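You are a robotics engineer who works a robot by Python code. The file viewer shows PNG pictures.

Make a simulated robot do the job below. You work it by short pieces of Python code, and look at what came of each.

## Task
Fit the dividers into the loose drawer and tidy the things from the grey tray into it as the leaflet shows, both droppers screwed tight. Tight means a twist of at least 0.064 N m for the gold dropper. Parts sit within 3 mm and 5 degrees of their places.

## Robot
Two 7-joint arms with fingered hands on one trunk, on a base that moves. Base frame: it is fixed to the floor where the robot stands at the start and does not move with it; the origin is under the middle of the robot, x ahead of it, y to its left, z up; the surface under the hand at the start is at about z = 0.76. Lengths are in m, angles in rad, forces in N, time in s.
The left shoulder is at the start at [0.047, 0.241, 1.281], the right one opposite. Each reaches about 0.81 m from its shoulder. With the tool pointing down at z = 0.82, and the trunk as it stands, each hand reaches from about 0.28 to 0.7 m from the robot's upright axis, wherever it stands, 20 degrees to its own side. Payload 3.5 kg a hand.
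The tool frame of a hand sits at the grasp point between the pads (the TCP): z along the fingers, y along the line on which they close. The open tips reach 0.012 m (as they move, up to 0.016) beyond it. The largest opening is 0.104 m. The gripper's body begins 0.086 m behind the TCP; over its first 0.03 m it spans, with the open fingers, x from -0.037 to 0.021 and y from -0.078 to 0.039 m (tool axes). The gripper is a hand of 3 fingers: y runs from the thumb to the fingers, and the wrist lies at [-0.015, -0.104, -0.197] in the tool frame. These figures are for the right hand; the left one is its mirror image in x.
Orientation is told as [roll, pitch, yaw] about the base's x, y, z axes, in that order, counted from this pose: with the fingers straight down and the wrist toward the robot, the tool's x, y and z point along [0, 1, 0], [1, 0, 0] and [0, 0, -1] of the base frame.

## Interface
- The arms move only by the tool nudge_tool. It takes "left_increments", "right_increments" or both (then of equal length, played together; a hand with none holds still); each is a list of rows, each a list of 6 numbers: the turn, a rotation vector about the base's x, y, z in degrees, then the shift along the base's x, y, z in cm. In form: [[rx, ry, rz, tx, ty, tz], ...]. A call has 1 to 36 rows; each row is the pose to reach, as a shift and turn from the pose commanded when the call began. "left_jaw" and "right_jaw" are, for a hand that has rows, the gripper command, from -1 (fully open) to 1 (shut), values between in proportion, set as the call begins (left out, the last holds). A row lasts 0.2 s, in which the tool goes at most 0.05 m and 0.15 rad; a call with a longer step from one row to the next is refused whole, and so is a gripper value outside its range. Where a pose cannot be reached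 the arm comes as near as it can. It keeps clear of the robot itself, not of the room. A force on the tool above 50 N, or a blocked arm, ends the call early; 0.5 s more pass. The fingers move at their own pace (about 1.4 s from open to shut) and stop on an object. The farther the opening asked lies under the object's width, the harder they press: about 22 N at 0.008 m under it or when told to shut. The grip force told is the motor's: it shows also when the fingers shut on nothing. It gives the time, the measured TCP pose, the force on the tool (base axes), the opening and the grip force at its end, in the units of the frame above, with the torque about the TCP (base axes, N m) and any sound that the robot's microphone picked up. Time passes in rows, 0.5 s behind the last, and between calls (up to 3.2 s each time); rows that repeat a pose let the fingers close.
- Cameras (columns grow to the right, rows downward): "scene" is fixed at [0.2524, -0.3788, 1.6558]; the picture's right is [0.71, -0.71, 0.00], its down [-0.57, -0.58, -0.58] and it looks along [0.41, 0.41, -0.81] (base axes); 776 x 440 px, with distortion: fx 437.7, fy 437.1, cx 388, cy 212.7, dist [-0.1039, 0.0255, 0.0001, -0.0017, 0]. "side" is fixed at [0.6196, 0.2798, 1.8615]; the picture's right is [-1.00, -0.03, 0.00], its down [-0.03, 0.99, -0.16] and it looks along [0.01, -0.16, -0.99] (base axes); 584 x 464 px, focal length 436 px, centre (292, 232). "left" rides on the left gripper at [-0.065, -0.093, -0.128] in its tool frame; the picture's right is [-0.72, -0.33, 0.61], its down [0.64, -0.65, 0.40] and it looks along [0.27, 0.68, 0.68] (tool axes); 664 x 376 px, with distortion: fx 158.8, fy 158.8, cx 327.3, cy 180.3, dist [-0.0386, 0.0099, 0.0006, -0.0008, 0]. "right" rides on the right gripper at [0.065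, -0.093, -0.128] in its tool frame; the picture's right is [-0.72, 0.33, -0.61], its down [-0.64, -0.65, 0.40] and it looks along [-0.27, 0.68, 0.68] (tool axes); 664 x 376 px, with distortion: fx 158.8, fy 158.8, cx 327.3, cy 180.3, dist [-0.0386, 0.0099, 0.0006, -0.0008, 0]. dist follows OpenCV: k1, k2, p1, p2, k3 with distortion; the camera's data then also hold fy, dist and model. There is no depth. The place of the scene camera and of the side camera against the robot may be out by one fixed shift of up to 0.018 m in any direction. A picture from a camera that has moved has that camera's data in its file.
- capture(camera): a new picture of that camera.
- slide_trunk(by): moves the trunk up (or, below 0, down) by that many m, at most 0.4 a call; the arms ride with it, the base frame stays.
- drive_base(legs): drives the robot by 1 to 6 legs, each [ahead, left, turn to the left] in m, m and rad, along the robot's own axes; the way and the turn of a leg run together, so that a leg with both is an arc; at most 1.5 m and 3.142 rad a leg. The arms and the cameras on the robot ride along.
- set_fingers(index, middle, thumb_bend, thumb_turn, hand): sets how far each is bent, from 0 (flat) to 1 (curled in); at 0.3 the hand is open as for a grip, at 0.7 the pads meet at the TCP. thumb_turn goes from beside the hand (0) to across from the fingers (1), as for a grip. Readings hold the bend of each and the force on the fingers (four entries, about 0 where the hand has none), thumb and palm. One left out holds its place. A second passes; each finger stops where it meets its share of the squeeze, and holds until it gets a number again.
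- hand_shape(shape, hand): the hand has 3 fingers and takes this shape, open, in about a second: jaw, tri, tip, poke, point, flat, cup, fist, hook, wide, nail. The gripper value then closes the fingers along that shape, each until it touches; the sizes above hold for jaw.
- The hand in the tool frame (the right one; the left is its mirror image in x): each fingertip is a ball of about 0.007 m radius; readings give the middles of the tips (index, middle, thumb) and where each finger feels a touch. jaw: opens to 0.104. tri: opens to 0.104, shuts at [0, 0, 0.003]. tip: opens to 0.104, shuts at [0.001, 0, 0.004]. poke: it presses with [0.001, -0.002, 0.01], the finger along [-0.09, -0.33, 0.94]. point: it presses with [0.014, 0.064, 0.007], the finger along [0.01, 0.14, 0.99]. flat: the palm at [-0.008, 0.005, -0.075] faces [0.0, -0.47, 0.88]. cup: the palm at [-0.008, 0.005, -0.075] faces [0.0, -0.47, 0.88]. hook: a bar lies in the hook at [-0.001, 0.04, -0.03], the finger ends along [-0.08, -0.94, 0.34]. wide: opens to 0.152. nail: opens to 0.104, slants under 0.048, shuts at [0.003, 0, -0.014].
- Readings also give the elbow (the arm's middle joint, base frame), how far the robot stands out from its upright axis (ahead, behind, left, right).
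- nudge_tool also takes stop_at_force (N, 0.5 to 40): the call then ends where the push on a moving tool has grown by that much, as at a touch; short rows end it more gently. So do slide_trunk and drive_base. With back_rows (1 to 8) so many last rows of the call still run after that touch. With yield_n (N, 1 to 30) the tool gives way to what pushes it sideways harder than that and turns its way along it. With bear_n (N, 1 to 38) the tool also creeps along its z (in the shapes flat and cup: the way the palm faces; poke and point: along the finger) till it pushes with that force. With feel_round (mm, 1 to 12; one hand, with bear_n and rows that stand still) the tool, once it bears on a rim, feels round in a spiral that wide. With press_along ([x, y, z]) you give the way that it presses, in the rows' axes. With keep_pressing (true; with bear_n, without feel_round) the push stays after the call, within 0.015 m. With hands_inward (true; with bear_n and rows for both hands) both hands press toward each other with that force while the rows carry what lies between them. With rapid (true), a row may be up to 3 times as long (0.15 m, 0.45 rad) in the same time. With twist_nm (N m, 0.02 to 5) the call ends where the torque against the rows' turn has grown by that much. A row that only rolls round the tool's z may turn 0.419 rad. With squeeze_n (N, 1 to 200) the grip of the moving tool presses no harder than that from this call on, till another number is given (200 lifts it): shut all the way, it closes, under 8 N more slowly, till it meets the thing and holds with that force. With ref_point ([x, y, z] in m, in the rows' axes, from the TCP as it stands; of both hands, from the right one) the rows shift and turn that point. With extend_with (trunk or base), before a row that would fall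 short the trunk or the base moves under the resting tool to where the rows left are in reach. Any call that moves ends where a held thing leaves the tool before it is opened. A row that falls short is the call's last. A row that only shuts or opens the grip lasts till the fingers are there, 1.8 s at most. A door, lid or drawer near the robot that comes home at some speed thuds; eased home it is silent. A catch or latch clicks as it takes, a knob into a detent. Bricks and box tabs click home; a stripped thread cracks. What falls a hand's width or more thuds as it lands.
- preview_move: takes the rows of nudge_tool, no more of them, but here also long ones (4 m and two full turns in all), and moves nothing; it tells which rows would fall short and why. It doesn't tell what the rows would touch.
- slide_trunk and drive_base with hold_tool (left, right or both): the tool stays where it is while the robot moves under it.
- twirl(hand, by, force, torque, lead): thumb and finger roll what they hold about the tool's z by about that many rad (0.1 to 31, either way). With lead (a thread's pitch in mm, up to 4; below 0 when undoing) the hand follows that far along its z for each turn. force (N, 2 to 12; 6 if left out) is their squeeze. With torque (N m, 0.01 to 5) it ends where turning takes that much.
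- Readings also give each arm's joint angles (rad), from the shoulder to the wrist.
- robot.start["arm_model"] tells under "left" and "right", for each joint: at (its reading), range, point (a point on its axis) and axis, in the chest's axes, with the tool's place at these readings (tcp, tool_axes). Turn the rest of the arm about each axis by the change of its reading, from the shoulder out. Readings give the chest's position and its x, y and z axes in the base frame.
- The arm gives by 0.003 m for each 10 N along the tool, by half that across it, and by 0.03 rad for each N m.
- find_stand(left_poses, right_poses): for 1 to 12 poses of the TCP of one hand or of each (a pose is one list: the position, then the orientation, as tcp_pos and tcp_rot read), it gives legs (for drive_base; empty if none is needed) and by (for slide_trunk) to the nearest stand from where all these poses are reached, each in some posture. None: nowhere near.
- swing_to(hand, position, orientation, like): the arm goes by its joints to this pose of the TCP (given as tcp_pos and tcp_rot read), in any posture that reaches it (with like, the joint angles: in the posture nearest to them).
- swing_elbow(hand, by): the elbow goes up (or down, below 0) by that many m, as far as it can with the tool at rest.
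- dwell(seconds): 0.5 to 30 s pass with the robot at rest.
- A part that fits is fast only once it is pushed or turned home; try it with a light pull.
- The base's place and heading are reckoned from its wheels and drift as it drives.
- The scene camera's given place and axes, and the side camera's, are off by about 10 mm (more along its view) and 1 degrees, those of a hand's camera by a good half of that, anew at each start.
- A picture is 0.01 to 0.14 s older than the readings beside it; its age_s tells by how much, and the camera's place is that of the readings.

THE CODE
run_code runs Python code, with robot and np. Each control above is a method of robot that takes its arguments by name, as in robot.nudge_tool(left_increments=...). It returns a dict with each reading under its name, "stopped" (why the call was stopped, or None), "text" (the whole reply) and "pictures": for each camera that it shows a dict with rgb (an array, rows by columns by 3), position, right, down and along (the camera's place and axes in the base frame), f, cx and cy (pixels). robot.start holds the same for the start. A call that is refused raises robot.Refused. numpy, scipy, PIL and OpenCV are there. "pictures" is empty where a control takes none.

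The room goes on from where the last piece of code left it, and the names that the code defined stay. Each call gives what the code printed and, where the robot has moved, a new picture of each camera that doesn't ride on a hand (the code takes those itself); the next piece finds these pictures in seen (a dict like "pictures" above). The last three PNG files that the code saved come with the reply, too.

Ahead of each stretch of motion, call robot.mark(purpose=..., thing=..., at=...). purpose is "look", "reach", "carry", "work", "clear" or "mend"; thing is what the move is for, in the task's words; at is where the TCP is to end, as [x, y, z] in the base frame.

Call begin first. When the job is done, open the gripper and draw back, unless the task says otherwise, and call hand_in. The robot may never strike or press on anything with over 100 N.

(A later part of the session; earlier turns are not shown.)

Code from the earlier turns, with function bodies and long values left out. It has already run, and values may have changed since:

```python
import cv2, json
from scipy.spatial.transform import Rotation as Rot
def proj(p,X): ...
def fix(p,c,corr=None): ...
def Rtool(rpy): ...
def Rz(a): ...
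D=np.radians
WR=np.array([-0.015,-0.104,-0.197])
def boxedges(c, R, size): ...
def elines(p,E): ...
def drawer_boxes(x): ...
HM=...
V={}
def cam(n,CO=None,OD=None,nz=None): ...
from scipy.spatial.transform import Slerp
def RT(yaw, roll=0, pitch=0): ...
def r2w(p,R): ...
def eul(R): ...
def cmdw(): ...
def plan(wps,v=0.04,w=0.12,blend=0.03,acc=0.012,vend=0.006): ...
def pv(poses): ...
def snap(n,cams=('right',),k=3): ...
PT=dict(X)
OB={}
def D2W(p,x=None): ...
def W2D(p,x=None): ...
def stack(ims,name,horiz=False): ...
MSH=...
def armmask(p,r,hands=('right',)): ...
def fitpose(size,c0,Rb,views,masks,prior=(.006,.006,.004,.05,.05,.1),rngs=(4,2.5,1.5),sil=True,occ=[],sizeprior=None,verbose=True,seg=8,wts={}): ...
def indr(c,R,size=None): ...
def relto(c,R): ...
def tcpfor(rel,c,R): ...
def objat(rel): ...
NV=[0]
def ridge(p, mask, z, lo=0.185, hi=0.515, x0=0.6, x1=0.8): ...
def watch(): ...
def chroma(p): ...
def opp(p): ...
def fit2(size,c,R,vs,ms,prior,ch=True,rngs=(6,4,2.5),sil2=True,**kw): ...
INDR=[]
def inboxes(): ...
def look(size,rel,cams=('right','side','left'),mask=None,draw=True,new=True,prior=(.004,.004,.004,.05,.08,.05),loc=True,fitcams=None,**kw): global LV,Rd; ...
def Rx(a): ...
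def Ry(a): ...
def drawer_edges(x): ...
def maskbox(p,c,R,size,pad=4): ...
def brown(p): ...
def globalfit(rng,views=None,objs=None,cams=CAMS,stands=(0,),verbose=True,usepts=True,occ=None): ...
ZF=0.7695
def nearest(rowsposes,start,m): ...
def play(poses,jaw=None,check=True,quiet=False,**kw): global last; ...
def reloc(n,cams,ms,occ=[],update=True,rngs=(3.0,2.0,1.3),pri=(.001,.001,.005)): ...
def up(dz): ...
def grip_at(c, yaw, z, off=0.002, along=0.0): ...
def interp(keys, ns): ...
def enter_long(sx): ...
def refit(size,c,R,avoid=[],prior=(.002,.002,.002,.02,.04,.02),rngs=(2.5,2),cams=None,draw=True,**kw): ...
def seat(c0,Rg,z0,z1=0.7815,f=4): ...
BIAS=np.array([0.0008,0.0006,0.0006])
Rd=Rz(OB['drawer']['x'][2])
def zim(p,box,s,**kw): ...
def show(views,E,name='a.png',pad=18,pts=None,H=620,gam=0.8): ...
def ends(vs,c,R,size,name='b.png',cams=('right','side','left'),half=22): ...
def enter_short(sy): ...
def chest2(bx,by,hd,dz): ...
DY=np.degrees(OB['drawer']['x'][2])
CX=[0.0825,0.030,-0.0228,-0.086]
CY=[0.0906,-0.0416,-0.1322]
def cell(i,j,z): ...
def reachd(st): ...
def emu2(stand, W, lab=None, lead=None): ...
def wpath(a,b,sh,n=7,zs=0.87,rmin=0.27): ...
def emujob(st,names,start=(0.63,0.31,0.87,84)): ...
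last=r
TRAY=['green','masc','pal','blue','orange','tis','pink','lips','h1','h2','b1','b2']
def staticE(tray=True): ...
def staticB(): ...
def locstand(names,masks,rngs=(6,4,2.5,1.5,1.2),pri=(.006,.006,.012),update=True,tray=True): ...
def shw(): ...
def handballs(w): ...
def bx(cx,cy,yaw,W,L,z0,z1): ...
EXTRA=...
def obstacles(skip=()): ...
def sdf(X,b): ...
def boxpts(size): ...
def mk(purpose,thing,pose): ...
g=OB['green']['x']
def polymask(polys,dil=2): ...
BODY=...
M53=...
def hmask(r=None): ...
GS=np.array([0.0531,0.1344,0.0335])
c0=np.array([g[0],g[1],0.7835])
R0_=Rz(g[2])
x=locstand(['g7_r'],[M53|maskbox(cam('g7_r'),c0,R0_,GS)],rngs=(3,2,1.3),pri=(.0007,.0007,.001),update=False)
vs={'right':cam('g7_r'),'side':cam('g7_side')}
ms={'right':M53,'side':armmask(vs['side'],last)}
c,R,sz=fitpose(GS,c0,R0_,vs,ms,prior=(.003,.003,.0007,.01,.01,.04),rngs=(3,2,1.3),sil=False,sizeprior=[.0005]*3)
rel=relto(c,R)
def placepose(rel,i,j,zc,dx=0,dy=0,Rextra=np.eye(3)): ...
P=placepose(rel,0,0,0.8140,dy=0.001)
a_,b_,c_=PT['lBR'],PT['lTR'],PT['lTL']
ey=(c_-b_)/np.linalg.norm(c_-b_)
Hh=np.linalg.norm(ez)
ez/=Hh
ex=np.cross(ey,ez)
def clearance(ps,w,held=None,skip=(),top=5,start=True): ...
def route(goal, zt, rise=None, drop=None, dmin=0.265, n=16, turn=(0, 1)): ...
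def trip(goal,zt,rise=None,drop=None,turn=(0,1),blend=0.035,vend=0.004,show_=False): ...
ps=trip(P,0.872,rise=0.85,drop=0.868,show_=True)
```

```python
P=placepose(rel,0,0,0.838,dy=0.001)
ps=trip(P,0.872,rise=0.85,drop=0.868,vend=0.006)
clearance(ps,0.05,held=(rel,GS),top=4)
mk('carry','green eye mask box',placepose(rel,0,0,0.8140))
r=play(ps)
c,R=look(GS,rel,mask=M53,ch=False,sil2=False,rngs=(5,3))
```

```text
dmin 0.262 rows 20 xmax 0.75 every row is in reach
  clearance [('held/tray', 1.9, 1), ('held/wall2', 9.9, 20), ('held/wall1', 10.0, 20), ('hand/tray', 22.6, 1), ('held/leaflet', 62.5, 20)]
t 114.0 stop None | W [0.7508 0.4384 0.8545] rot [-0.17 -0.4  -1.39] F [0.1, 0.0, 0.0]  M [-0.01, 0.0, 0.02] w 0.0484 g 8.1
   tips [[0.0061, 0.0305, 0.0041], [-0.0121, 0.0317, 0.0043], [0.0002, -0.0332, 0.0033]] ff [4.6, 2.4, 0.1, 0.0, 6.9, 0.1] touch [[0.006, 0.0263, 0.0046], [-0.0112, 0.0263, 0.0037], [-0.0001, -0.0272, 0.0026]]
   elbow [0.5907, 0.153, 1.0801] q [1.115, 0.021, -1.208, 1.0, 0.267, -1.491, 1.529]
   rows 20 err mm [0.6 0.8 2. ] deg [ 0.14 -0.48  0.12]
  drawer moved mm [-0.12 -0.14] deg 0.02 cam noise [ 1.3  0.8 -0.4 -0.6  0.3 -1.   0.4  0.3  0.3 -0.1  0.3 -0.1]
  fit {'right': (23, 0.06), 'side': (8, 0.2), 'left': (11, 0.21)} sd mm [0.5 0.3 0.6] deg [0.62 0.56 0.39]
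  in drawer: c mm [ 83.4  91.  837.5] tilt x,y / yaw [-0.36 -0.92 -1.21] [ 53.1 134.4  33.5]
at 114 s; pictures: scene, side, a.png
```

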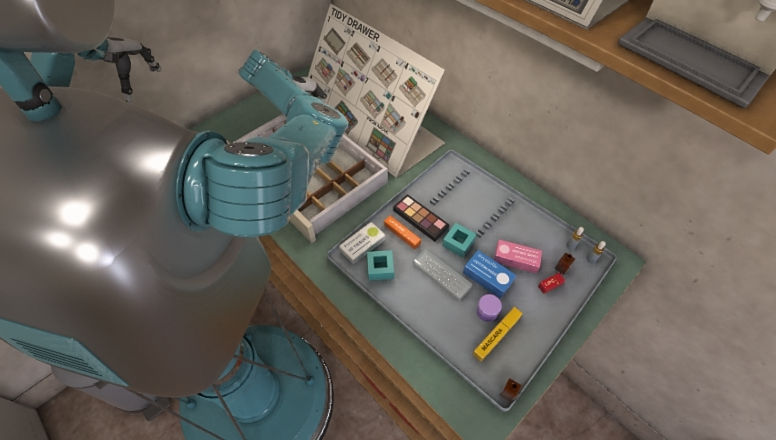

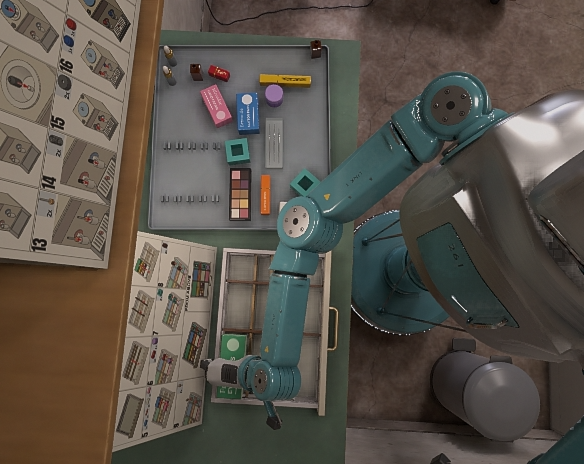

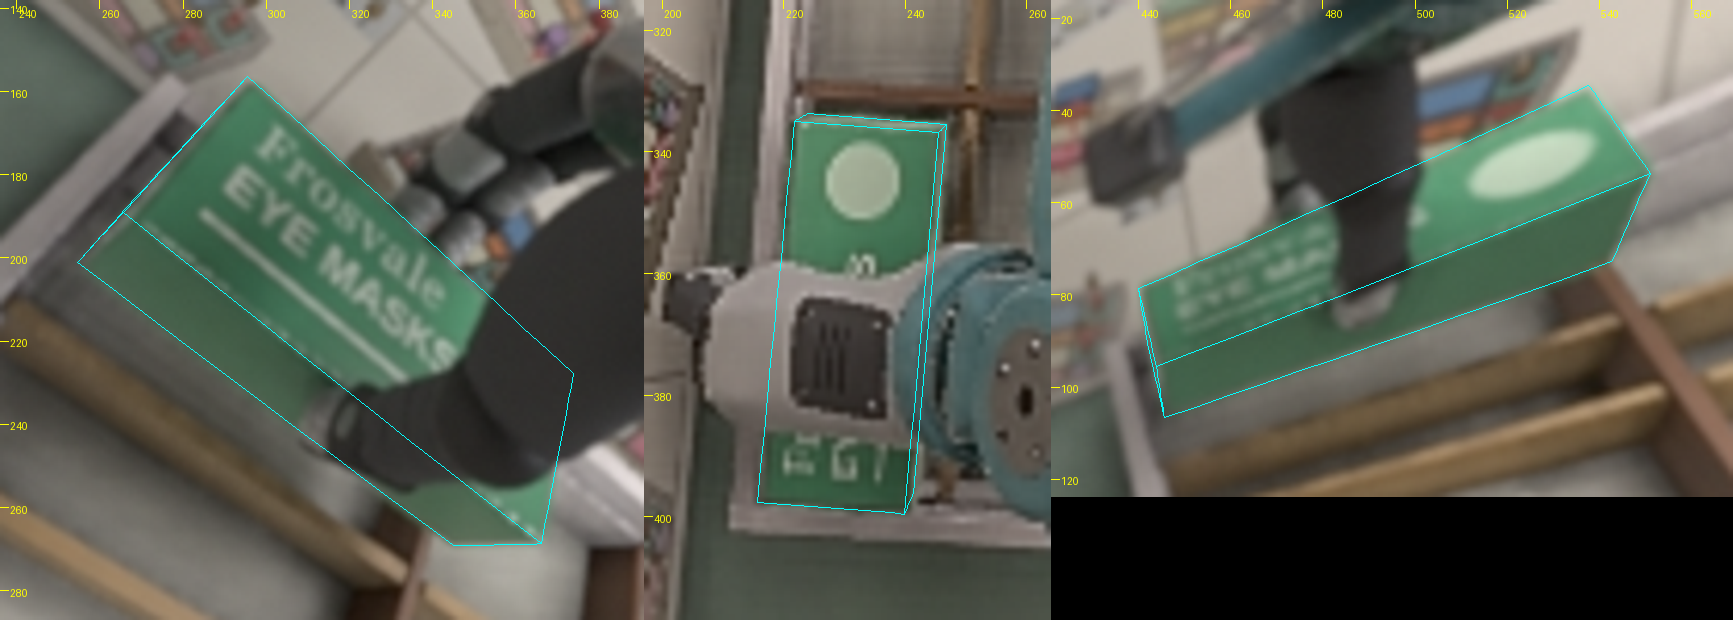

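```python
rel=relto(c,R)
P=placepose(rel,0,0,0.8115)
ps=plan([P],v=0.008,acc=0.005,vend=0.002);print(len(ps))
clearance(ps,0.05,held=(rel,GS))
r=play(ps,stop_at_force=3)
c,R=look(GS,rel,mask=M53,ch=False,sil2=False,rngs=(3,))
```

```text
5
  clearance [('hand/wall1', 0.1, 5), ('held/wall4', 3.7, 4), ('held/in0', 4.1, 5), ('held/wall6', 4.8, 4), ('held/in3', 5.0, 5), ('held/leaflet', 49.3, 5)]
t 115.7 stop None | W [0.7494 0.4385 0.8265] rot [ 0.17  0.74 -0.47] F [0.5, -0.2, -0.9]  M [0.01, 0.01, 0.03] w 0.0484 g 7.9
   tips [[0.008, 0.0305, 0.0039], [-0.0121, 0.0317, 0.0043], [0.0002, -0.0332, 0.0033]] ff [4.4, 2.6, 0.0, 0.0, 7.0, 0.0] touch [[0.0071, 0.0262, 0.0042], [-0.0116, 0.0256, 0.0046], [0.0008, -0.0276, 0.0031]]
   elbow [0.5832, 0.1507, 1.0732] q [1.084, 0.003, -1.21, 0.927, 0.258, -1.403, 1.52]
   rows 5 err mm [-0.   1.4 -0. ] deg [ 0.12 -0.25 -0.18]
  drawer moved mm [0.01 0.08] deg 0.04 cam noise [-0.2  0.4 -0.4 -0.6 -0.2 -0.1  0.4 -0.   0.4  0.   0.3 -0. ]
  fit {'right': (28, 0.08), 'side': (7, 0.43), 'left': (4, 0.27)} sd mm [0.4 0.3 0.6] deg [0.56 0.51 0.35]
  in drawer: c mm [ 82.6  91.6 810.9] tilt x,y / yaw [0.31 0.39 0.08] [ 53.1 134.4  33.5]
at 116 s; pictures: scene, side, a.png
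```

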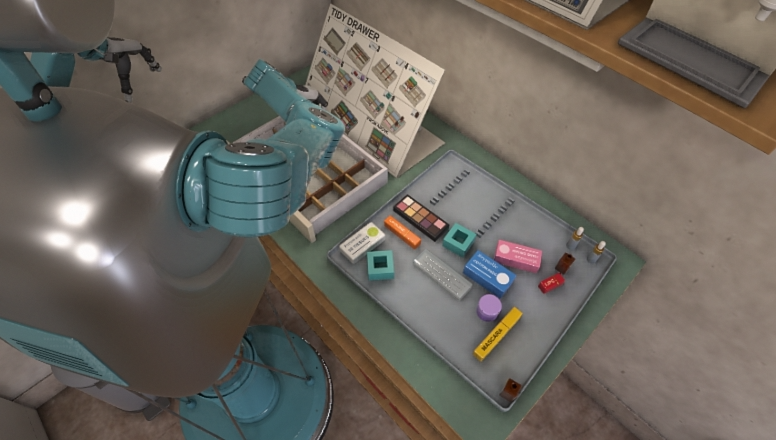

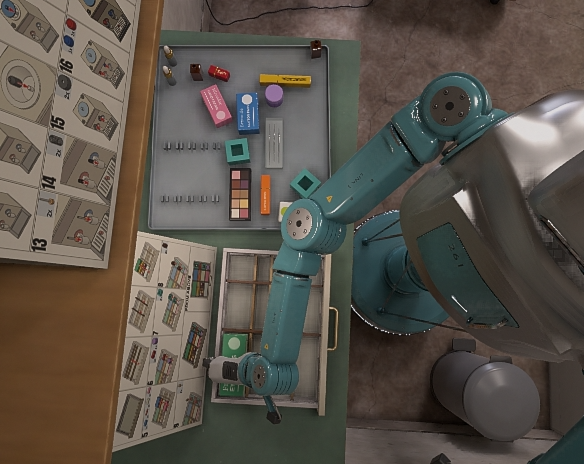

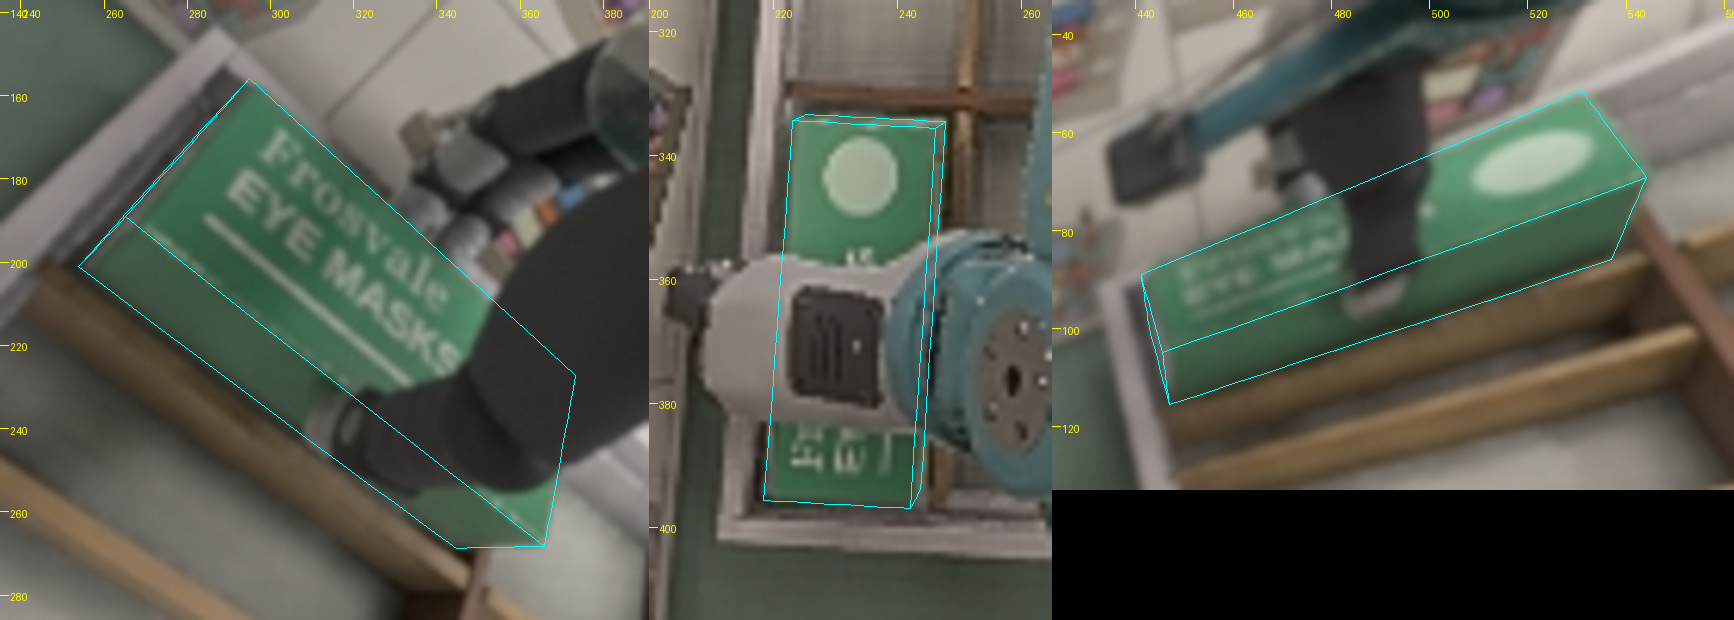

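```python
def letgo(w,thing,dz=0.03,hold=2,dxy=(0,0)):
    p,Q=cmdw();goal=(p+[dxy[0],dxy[1],dz],Q);mk('clear',thing,goal)
    return play([(p,Q)]*hold+plan([goal],v=0.025,acc=0.008,vend=0.014),jaw=w)
def lookin(size,i,j,mask,R=np.eye(3),**kw):
    c0=D2W(np.array([CX[i],CY[j],ZF+size[2]/2]))
    return look(size,relto(c0,Rz(OB['drawer']['x'][2])@R),mask=mask,prior=(.003,.003,.0015,.015,.015,.05),**kw)
def enter(c,R,size):
    Rd=Rz(OB['drawer']['x'][2]);INDR.append((W2D(c),Rd.T@R,np.array(size)))
r=letgo(0.061,'green eye mask box',dz=0.025)
c,R=lookin(GS,0,0,M53|HM['right'],ch=False,sil2=False,rngs=(4,3))
```

```text
t 117.9 stop None | W [0.7491 0.4363 0.8525] rot [ 0.17  0.74 -0.47] F [-0.2, -0.1, 0.8]  M [0.0, -0.01, 0.04] w 0.0614 g 0.1
   tips [[0.0055, 0.0365, 0.0047], [-0.0107, 0.0372, 0.0039], [-0.0004, -0.0384, 0.0023]] ff [0.1, 0.0, 0.1, 0.0, 0.1, 0.1] touch [None, None, None]
   elbow [0.5938, 0.1494, 1.0823] q [1.121, 0.037, -1.223, 1.012, 0.305, -1.473, 1.524]
   rows 5 err mm [-0.3 -0.8  1. ] deg [ 0.12 -0.25 -0.18]
  drawer moved mm [-0.03  0.01] deg -0.04 cam noise [ 0.2  0.2 -0.  -0.2  0.  -0.2  0.3 -0.1  0.4  0.1  0.4  0. ]
  fit {'right': (21, 0.06), 'side': (7, 0.36), 'left': (19, 0.15)} sd mm [0.4 0.3 0.6] deg [0.6  0.49 0.42]
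  in drawer: c mm [ 80.3  92.6 787.3] tilt x,y / yaw [ 0.16 -0.28 -0.43] [ 53.1 134.4  33.5]
at 118 s; pictures: scene, side, a.png
```

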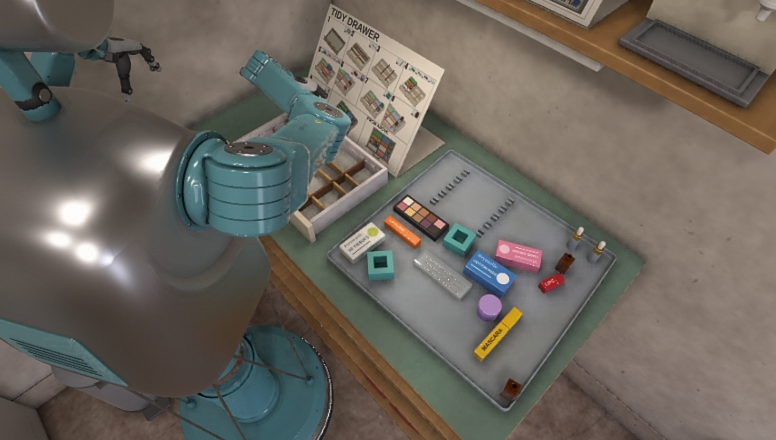

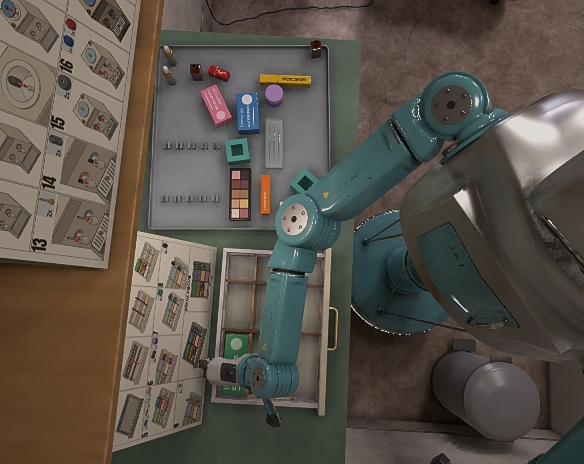

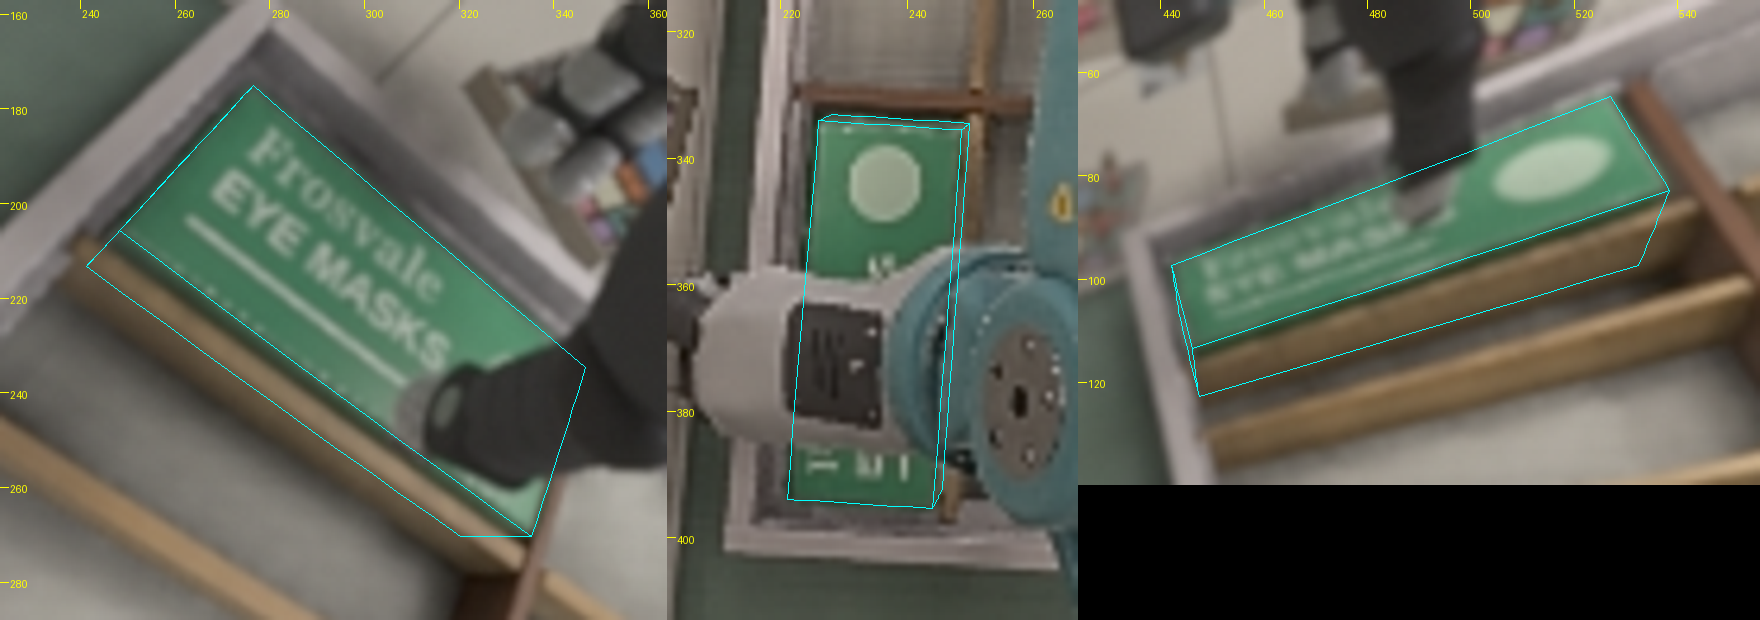

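```python
vs,ms,n=LV
occ=drawer_boxes(OB['drawer']['x'])+inboxes()
def flatfit(size,c,R,cams=None,zp=0.0003,sp=None,sil=False,rngs=(2.5,1.5,1.0),ch=None,draw=False):
    vs,ms,n=LV;v={k:(ch(p) if ch else p) for k,p in vs.items() if cams is None or k in cams}
    c0=np.array([c[0],c[1],ZF+size[2]/2]);R0_=Rz(Rot.from_matrix(R).as_euler('xyz')[2])
    c,R,sz=fitpose(size,c0,R0_,v,ms,prior=(.003,.003,zp,.001,.001,.03),rngs=rngs,sil=sil,occ=drawer_boxes(OB['drawer']['x'])+inboxes(),sizeprior=sp);indr(c,R,sz)
    if draw: show(vs,boxedges(c,R,sz))
    return c,R
for cams in [None,('right',),('side',),('left',)]:
    print(cams);flatfit(GS,c,R,cams)
flatfit(GS,c,R,None,sp=[.001,.001,.001]);flatfit(GS,c,R,None,ch=opp)
stack([zim(vs['right'],(225,150,365,290),5.5,gam=0.7),zim(vs['side'],(205,320,265,405),9,gam=0.7)],'b.png',True)
```

```text
None
  fit {'right': (21, 0.07), 'side': (7, 0.43), 'left': (19, 0.13)} sd mm [0.2 0.3 0.3] deg [0.06 0.06 0.27]
  in drawer: c mm [ 80.7  92.5 786.5] tilt x,y / yaw [ 0.   -0.   -0.38] [ 53.1 134.4  33.5]
('right',)
  fit {'right': (21, 0.06)} sd mm [0.3 0.3 0.3] deg [0.06 0.06 0.35]
  in drawer: c mm [ 80.7  92.5 786.3] tilt x,y / yaw [ 0.   -0.   -0.37] [ 53.1 134.4  33.5]
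('side',)
  fit {'side': (6, 0.26)} sd mm [1.5 0.6 0.3] deg [0.06 0.06 1.39]
  in drawer: c mm [ 79.6  93.3 786.3] tilt x,y / yaw [ 0.   -0.   -0.26] [ 53.1 134.4  33.5]
('left',)
  fit {'left': (19, 0.1)} sd mm [0.4 1.1 0.3] deg [0.06 0.06 0.46]
  in drawer: c mm [ 81.1  92.  786.3] tilt x,y / yaw [ 0.   -0.   -0.34] [ 53.1 134.4  33.5]
  fit {'right': (21, 0.05), 'side': (7, 0.39), 'left': (19, 0.15)} sd mm [0.3 0.4 0.3] deg [0.06 0.06 0.28]
  in drawer: c mm [ 80.5  92.6 786.4] tilt x,y / yaw [ 0.   -0.   -0.46] [ 53.2 134.2  34.2]
  fit {'right': (21, 0.16), 'side': (7, 0.2), 'left': (18, 0.56)} sd mm [0.3 0.2 0.3] deg [0.06 0.06 0.32]
  in drawer: c mm [ 80.5  92.8 786.3] tilt x,y / yaw [ 0.01 -0.02 -0.64] [ 53.1 134.4  33.5]
at 118 s; pictures: b.png
```

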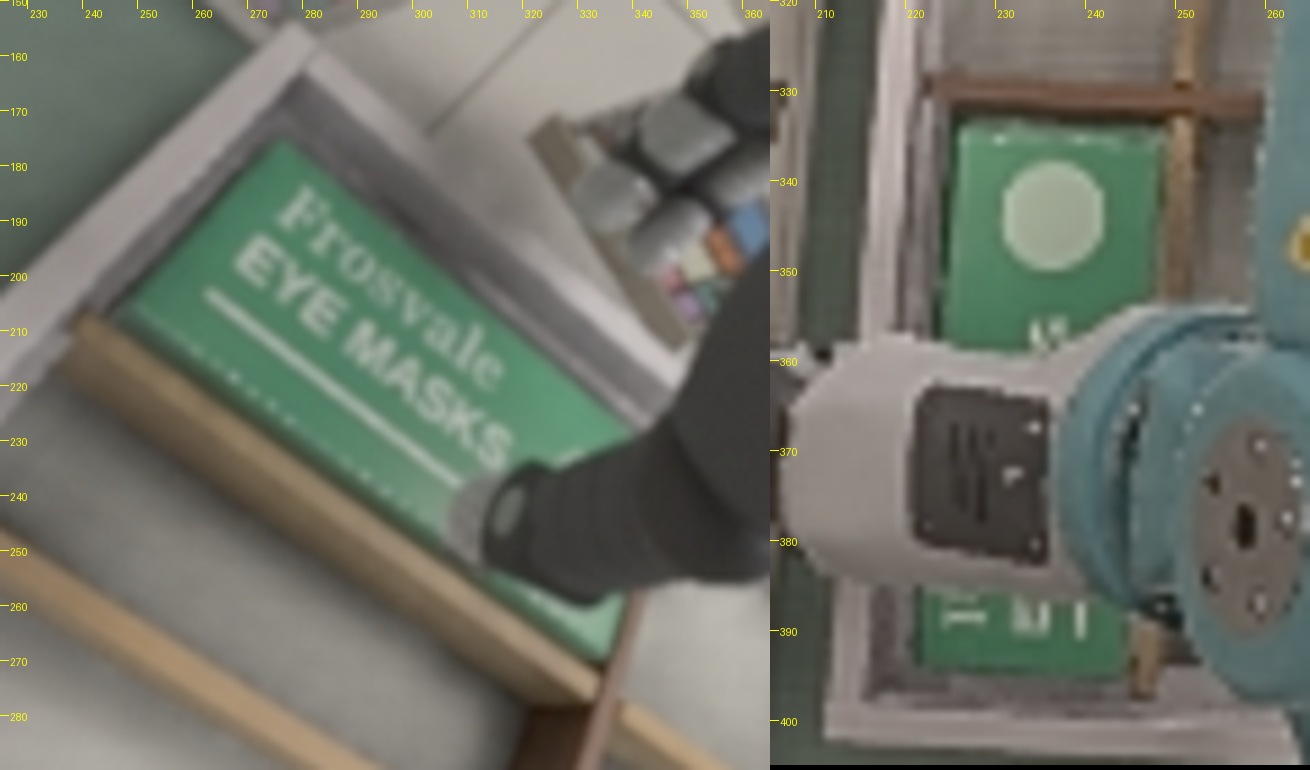

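```python
c,R=flatfit(GS,c,R)
def drag(c,size,d,thing,dx=-0.004,dy=0.0,w=0.016,N=3,yaw=None,dyaw=0,dzs=0.0012):
    top=ZF+size[2];Q=RT(DY if yaw is None else yaw);p=np.r_[c[:2]+(Rd@[dx,dy,0])[:2],top+0.0108+dzs]-BIAS*[0,0,1]
    p0,_=cmdw();ps=plan([(np.r_[p[:2],max(p[2]+0.012,min(p0[2],p[2]+0.025))],Q),(p,Q)],v=0.012,blend=0.012,acc=0.005,vend=0.002)
    clearance(ps,w);mk('mend',thing,(p,Q))
    r=play(ps,jaw=w)
    dd=Rd@[d[0],d[1],0];Q2=Rz(D(dyaw))@Q
    r=play([(p,Q)]*3+[(p+dd/2,Rz(D(dyaw/2))@Q),(p+dd,Q2)],bear_n=N)
    return r
r=drag(c,GS,(0.0022,-0.0023),'green eye mask box')
c,R=lookin(GS,0,0,MSH|M53,ch=False,sil2=False,rngs=(3,));c,R=flatfit(GS,c,R)
```

```text
fit {'right': (21, 0.07), 'side': (7, 0.43), 'left': (19, 0.13)} sd mm [0.2 0.3 0.3] deg [0.06 0.06 0.27]
  in drawer: c mm [ 80.7  92.5 786.5] tilt x,y / yaw [ 0.   -0.   -0.38] [ 53.1 134.4  33.5]
  clearance [('hand/wall1', 9.0, 6), ('hand/in0', 11.3, 6), ('hand/wall4', 16.7, 6), ('hand/in1', 44.1, 6), ('hand/leaflet', 56.4, 6)]
t 119.4 stop None | W [0.7445 0.4398 0.8157] rot [ 0.06  0.11 -1.56] F [0.3, -0.1, 2.1]  M [-0.01, 0.05, 0.0] w 0.0142 g 0.0
   tips [[0.0058, 0.0147, 0.0034], [-0.011, 0.0156, 0.0038], [0.0009, -0.0157, 0.0024]] ff [0.0, 0.0, 0.1, 0.1, 1.8, 0.1] touch [None, None, [0.0037, -0.0182, 0.0129]]
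   elbow [0.5794, 0.1611, 1.0716] q [1.08, -0.024, -1.243, 0.878, 0.255, -1.384, 1.562]
   rows 6 err mm [0.4 0.8 1.3] deg [ 0.06  0.11 -0.12]
t 120.9 stop None | W [0.7459 0.4369 0.8156] rot [ 0.06  0.11 -1.56] F [0.8, 0.2, 4.2]  M [0.03, 0.0, 0.01] w 0.0172 g 0.0
   tips [[0.0072, 0.0143, 0.0039], [-0.011, 0.0156, 0.0038], [-0.0006, -0.0162, 0.0019]] ff [1.3, 1.5, 0.0, 0.0, 0.4, 0.0] touch [[0.0114, 0.0154, 0.0121], [-0.0068, 0.0122, 0.0121], [0.0027, -0.0192, 0.0117]]
   elbow [0.5807, 0.1567, 1.0692] q [1.075, -0.014, -1.239, 0.89, 0.253, -1.384, 1.56]
   rows 5 err mm [-0.3  0.3  1.2] deg [ 0.06  0.11 -0.12]
  drawer moved mm [ 0.03 -0.04] deg -0.01 cam noise [-0.1  0.6  0.5 -0.5  0.  -0.6  0.4 -0.   0.2  0.   0.3  0. ]
  fit {'right': (15, 0.06), 'side': (6, 0.6), 'left': (6, 0.13)} sd mm [0.7 0.4 1. ] deg [0.76 0.73 0.46]
  in drawer: c mm [ 81.2  91.1 785.9] tilt x,y / yaw [ 0.05 -0.25 -0.42] [ 53.1 134.4  33.5]
  fit {'right': (15, 0.06), 'side': (6, 0.55), 'left': (6, 0.16)} sd mm [0.3 0.3 0.3] deg [0.06 0.06 0.28]
  in drawer: c mm [ 80.9  91.1 786.2] tilt x,y / yaw [-0.   -0.   -0.45] [ 53.1 134.4  33.5]
at 121 s; pictures: scene, side, a.png
```

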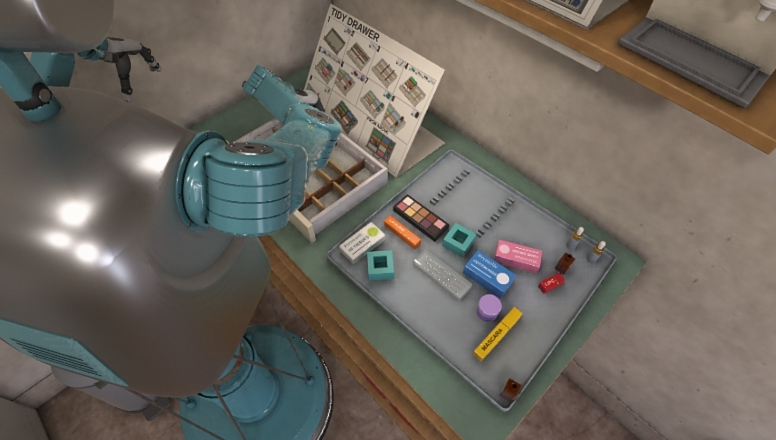

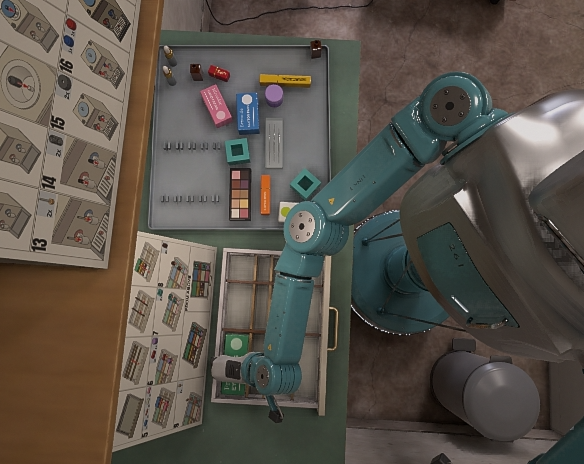

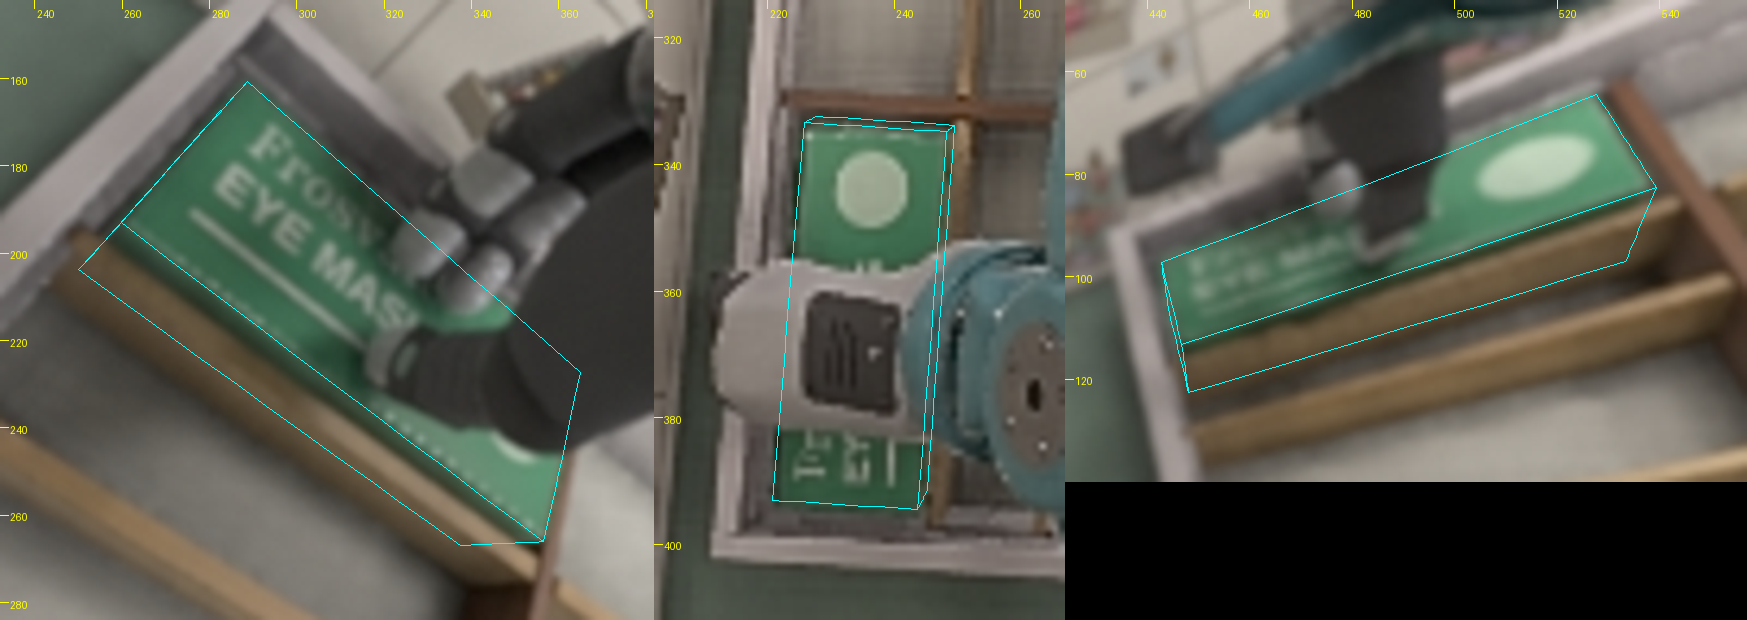

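```python
enter(np.r_[(c[:2]+D2W(np.array([0.0812,0.0911,0]))[:2])/2,c[2]],R,GS)
def handballs(w):
    yt=w/2+0.0065;caps=[]
    for x in(0.007,-0.011):
        kn=np.array([x,max(0.045,0.038+0.45*yt),-0.035]);caps+=[(np.array([x,yt,0.0053]),kn,0.007,0.010),(kn,np.array([x,0.035,-0.075]),0.010,0.012)]
    k2=np.array([0,-yt*0.5-0.02,-0.05]);caps+=[(np.array([0,-yt-0.001,0.0055]),k2,0.007,0.013),(k2,np.array([0,-0.035,-0.1]),0.013,0.02),(np.array([-0.012,-0.05,-0.135]),np.array([-0.003,0.02,-0.095]),0.034,0.025),(np.array([0.065,-0.093,-0.135]),np.array([0.066,-0.093,-0.135]),0.024,0.024)]
    return np.array([np.r_[a+t*(b-a),r0+t*(r1-r0)] for a,b,r0,r1 in caps for t in np.linspace(0,1,max(2,int(np.linalg.norm(b-a)/0.004)))])
# refine the camera pose of the g6 view, then look at the tray items in it
TRAY.append('green');x=locstand(['g6_r'],[M53|HM['right']],rngs=(3,2,1.3),pri=(.0007,.0007,.001),update=False);TRAY.remove('green')
V['g6_r']['nz']=x[3:].copy();V['g6_r']['nz'][3:5]+=x[:2]
E=sum([OB[k]['e'](OB[k]['x']) for k in ['pal','clear','orange','tis','h1','h2','masc']],[])
p=cam('g6_r');zim(p,(80,30,420,300),4.5,lines=elines(p,E),gam=0.8,grid=20).save('a.png')
stack([zim(p,(230,40,370,190),5.5,gam=0.7),zim(cam('g6_side'),(220,65,330,230),5,gam=0.8)],'b.png',True)
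```

```text
odo [0.07 0.96 1.71] sd [0.54 0.54 0.85] nz [-0.  -0.8  0.5 -0.8  0.1  0.1] [(174, 0.26)]
at 121 s; pictures: a.png, b.png
```

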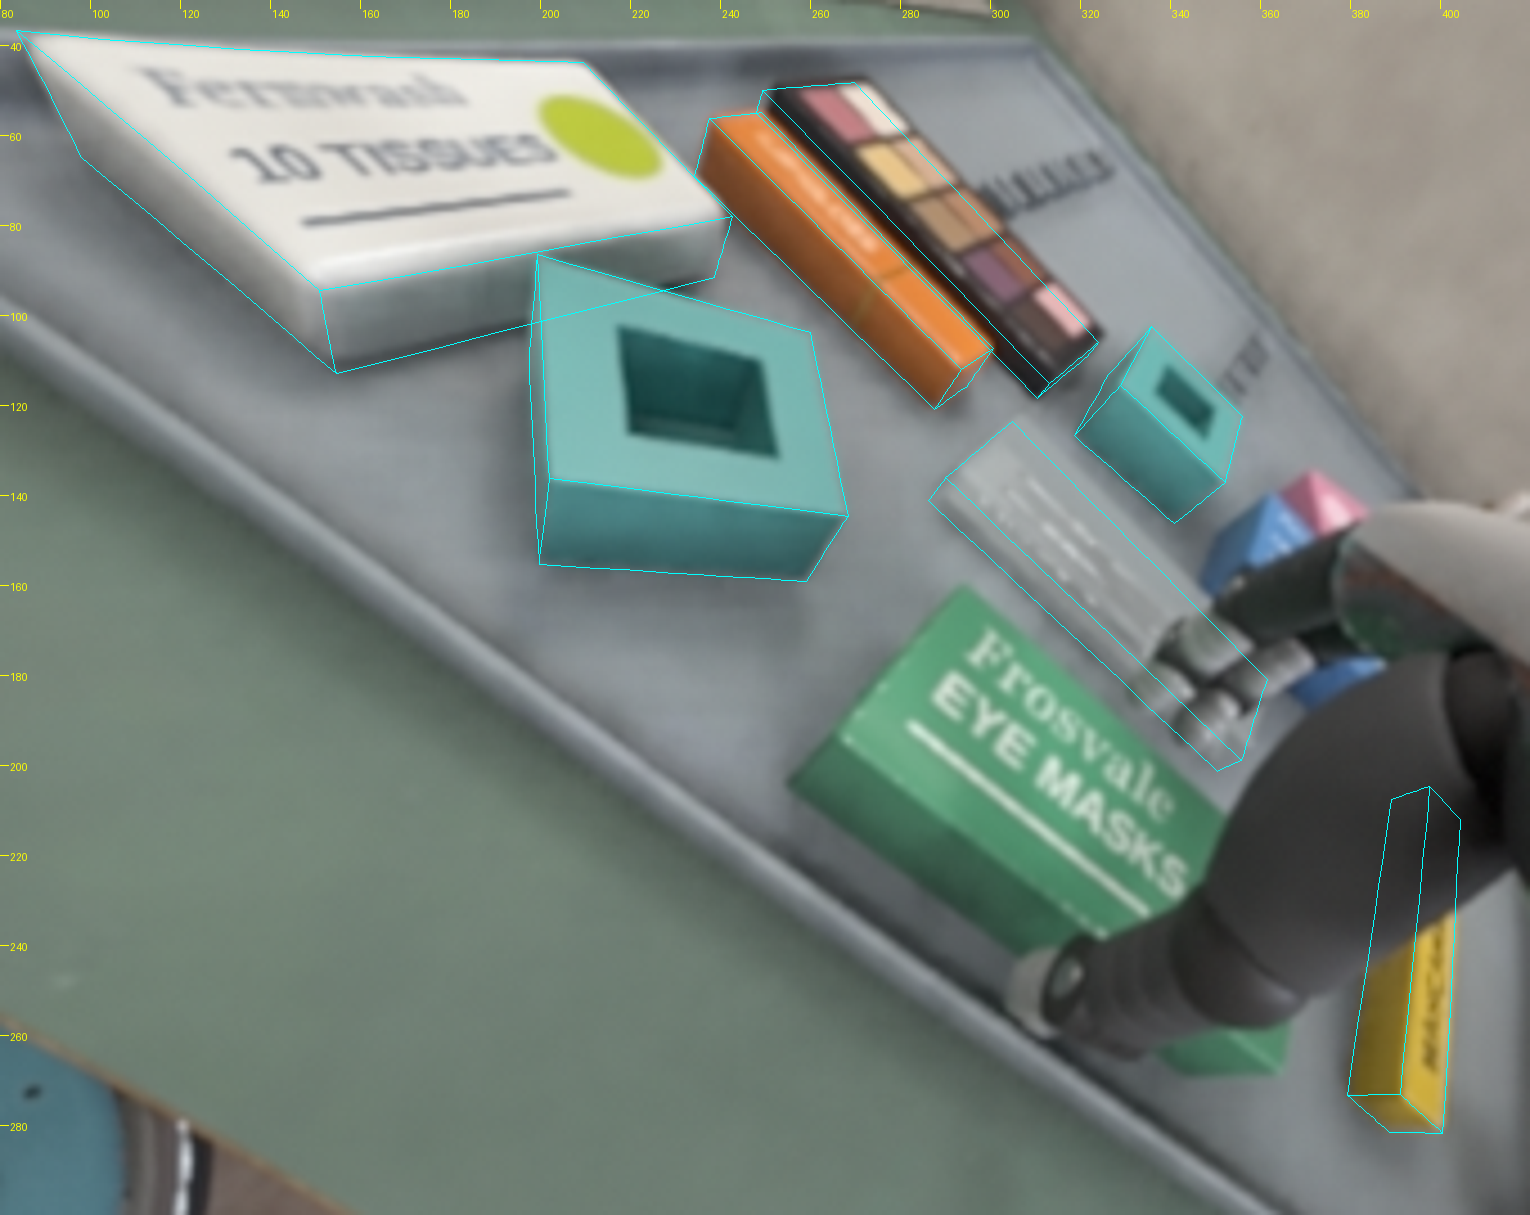

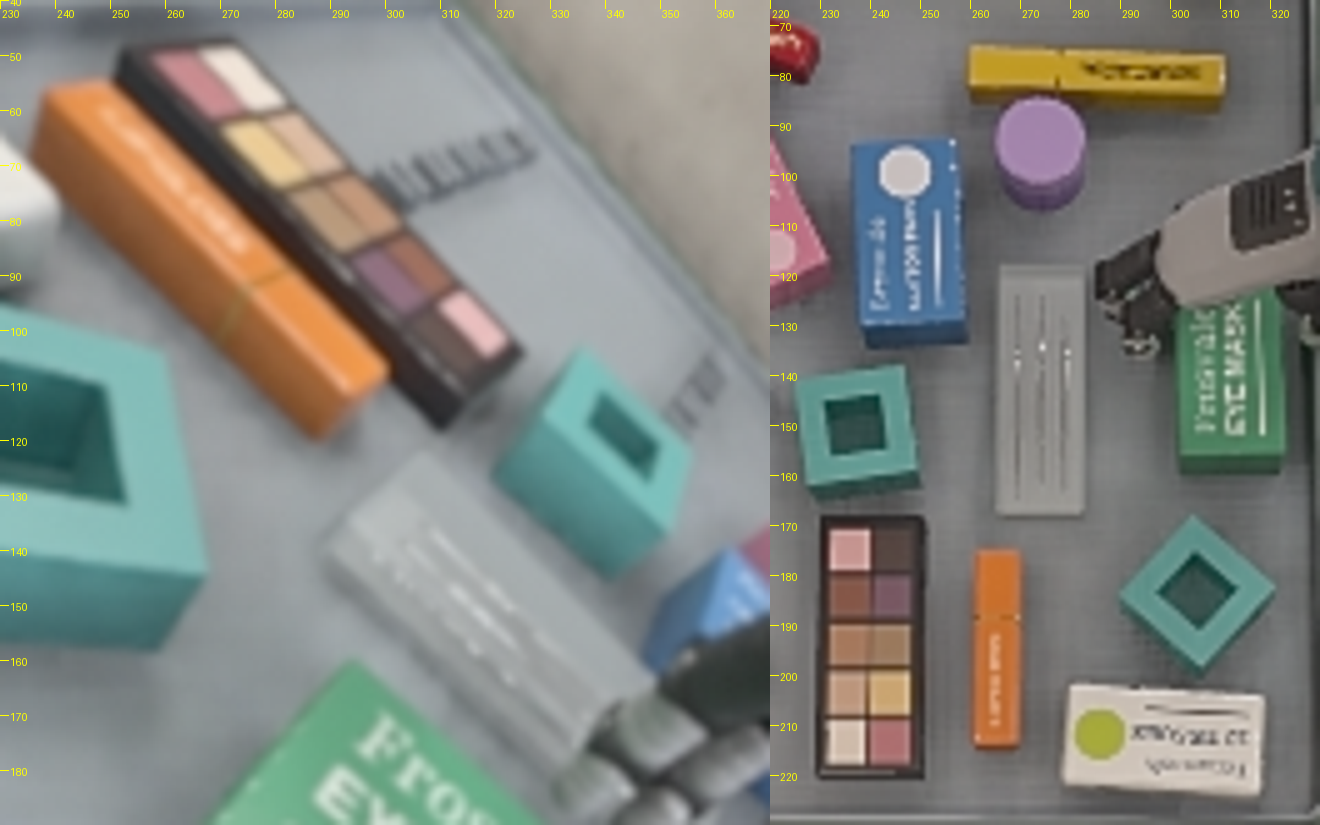

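```python
m=OB['masc']['x'];MS=np.array([0.0231,0.1337,0.0204])
G=grip_at(m[:2],np.degrees(m[2]),0.7855,off=0.001,along=0.021);G=(G[0]-BIAS,G[1]);print(G[0])
ps=trip(G,0.865,rise=0.85,drop=0.835,show_=True)
clearance(ps,0.036,top=7)
```

```text
[ 0.6323 -0.2825  0.7849]
  dmin 0.262 rows 23 xmax 0.746 every row is in reach
[[ 746.  437.  826.   -2.]
 [ 745.  431.  846.   -1.]
 [ 740.  401.  855.    3.]
 [ 734.  360.  860.    8.]
 [ 727.  320.  865.   13.]
 [ 721.  280.  868.   18.]
 [ 715.  239.  868.   23.]
 [ 708.  198.  868.   29.]
 [ 702.  158.  867.   34.]
 [ 695.  117.  866.   39.]
 [ 689.   77.  865.   44.]
 [ 683.   36.  864.   49.]
 [ 676.   -5.  863.   54.]
 [ 670.  -45.  862.   59.]
 [ 663.  -86.  862.   65.]
 [ 657. -126.  859.   70.]
 [ 651. -167.  855.   75.]
 [ 644. -207.  848.   80.]
 [ 638. -247.  841.   85.]
 [ 633. -279.  828.   89.]
 [ 632. -282.  803.   89.]
 [ 632. -282.  789.   89.]
 [ 632. -282.  785.   89.]]
  clearance [('hand/in5', 2.9, 1), ('hand/wall1', 3.2, 1), ('hand/jar2', 4.1, 23), ('hand/tray', 5.4, 23), ('hand/masc', 6.3, 23), ('hand/jar', 7.5, 23), ('hand/in0', 9.9, 1), ('hand/leaflet', 53.1, 1)]
at 121 s; pictures: scene, side
```

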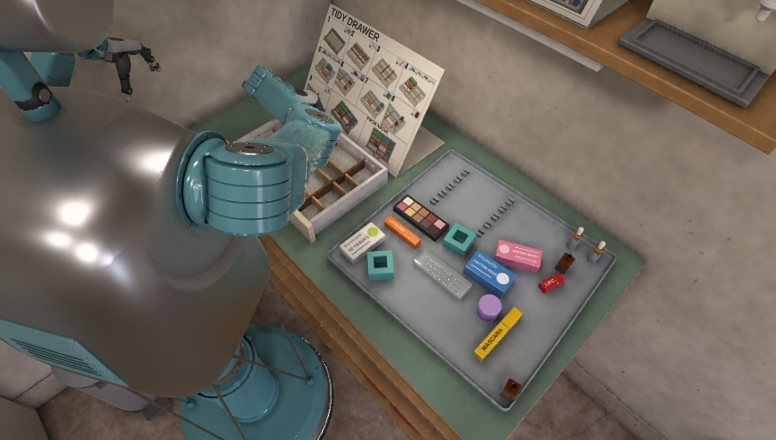

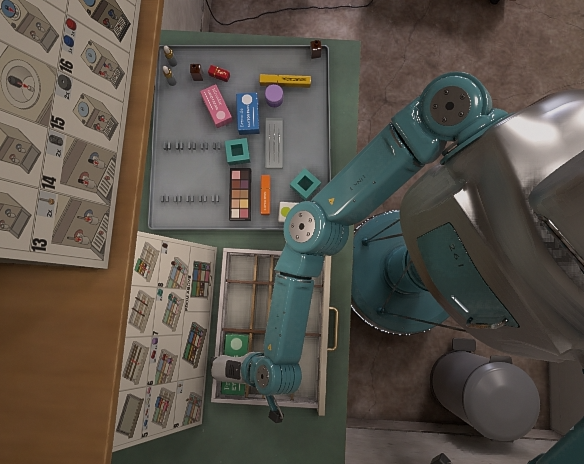

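```python
A=(G[0]+[0,0,0.04],G[1])
ps=trip(A,0.865,rise=0.85,drop=0.825,vend=0.008)
mk('reach','mascara',G)
r=play(ps)
def shot(cams=('right','side')):
    NV[0]+=1;n='v%d_'%NV[0];snap(n,cams)
    for c_ in cams: V[n+(c_[0] if c_ in('left','right') else c_)]['objs']=[]
    return n
def trayview(mask,cams=('right','side'),occ=[]):
    # pictures over the tray; the hand camera is set against the things that lie still
    n=shot(cams);mk_=mask.copy()
    for b in occ: mk_|=maskbox(cam(n+'r'),*b)
    x=locstand([n+'r'],[mk_],rngs=(3,2,1.3),pri=(.0007,.0007,.001),update=False)
    V[n+'r']['nz']=x[3:].copy();V[n+'r']['nz'][3:5]+=x[:2]
    vs={c_:cam(n+(c_[0] if c_ in('left','right') else c_)) for c_ in cams};ms={c_:mask if c_=='right' else armmask(vs[c_],last) for c_ in cams}
    global LV;LV=(vs,ms,n);return vs,ms
vs,ms=trayview(MSH,('right','side','left'))
zim(vs['right'],(180,60,480,330),5,lines=elines(vs['right'],OB['masc']['e'](m)+OB['clear']['e'](OB['clear']['x'])),gam=0.8,grid=20).save('a.png')
```

```text
dmin 0.262 rows 22 xmax 0.746 every row is in reach
t 125.7 stop None | W [ 0.6327 -0.2821  0.8255] rot [ 0.06 -0.52 89.6 ] F [0.5, 1.0, -0.5]  M [0.01, -0.03, 0.01] w 0.0134 g 0.1
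   tips [[0.0064, 0.0151, 0.0052], [-0.0114, 0.0162, 0.0044], [0.0004, -0.0158, 0.0027]] ff [0.0, 0.1, 0.1, 0.0, 0.0, 0.1] touch [None, None, None]
   elbow [0.5308, -0.2684, 1.248] q [0.592, 1.731, -1.888, 1.206, 0.19, 1.079, 0.442]
   rows 22 err mm [0.4 0.4 0.5] deg [0.52 0.05 0.13]
odo [0.29 0.79 1.67] sd [0.56 0.53 0.8 ] nz [-1.8 -0.2  0.6 -0.5 -0.1  0.8] [(164, 0.32)]
at 126 s; pictures: scene, side, a.png
```

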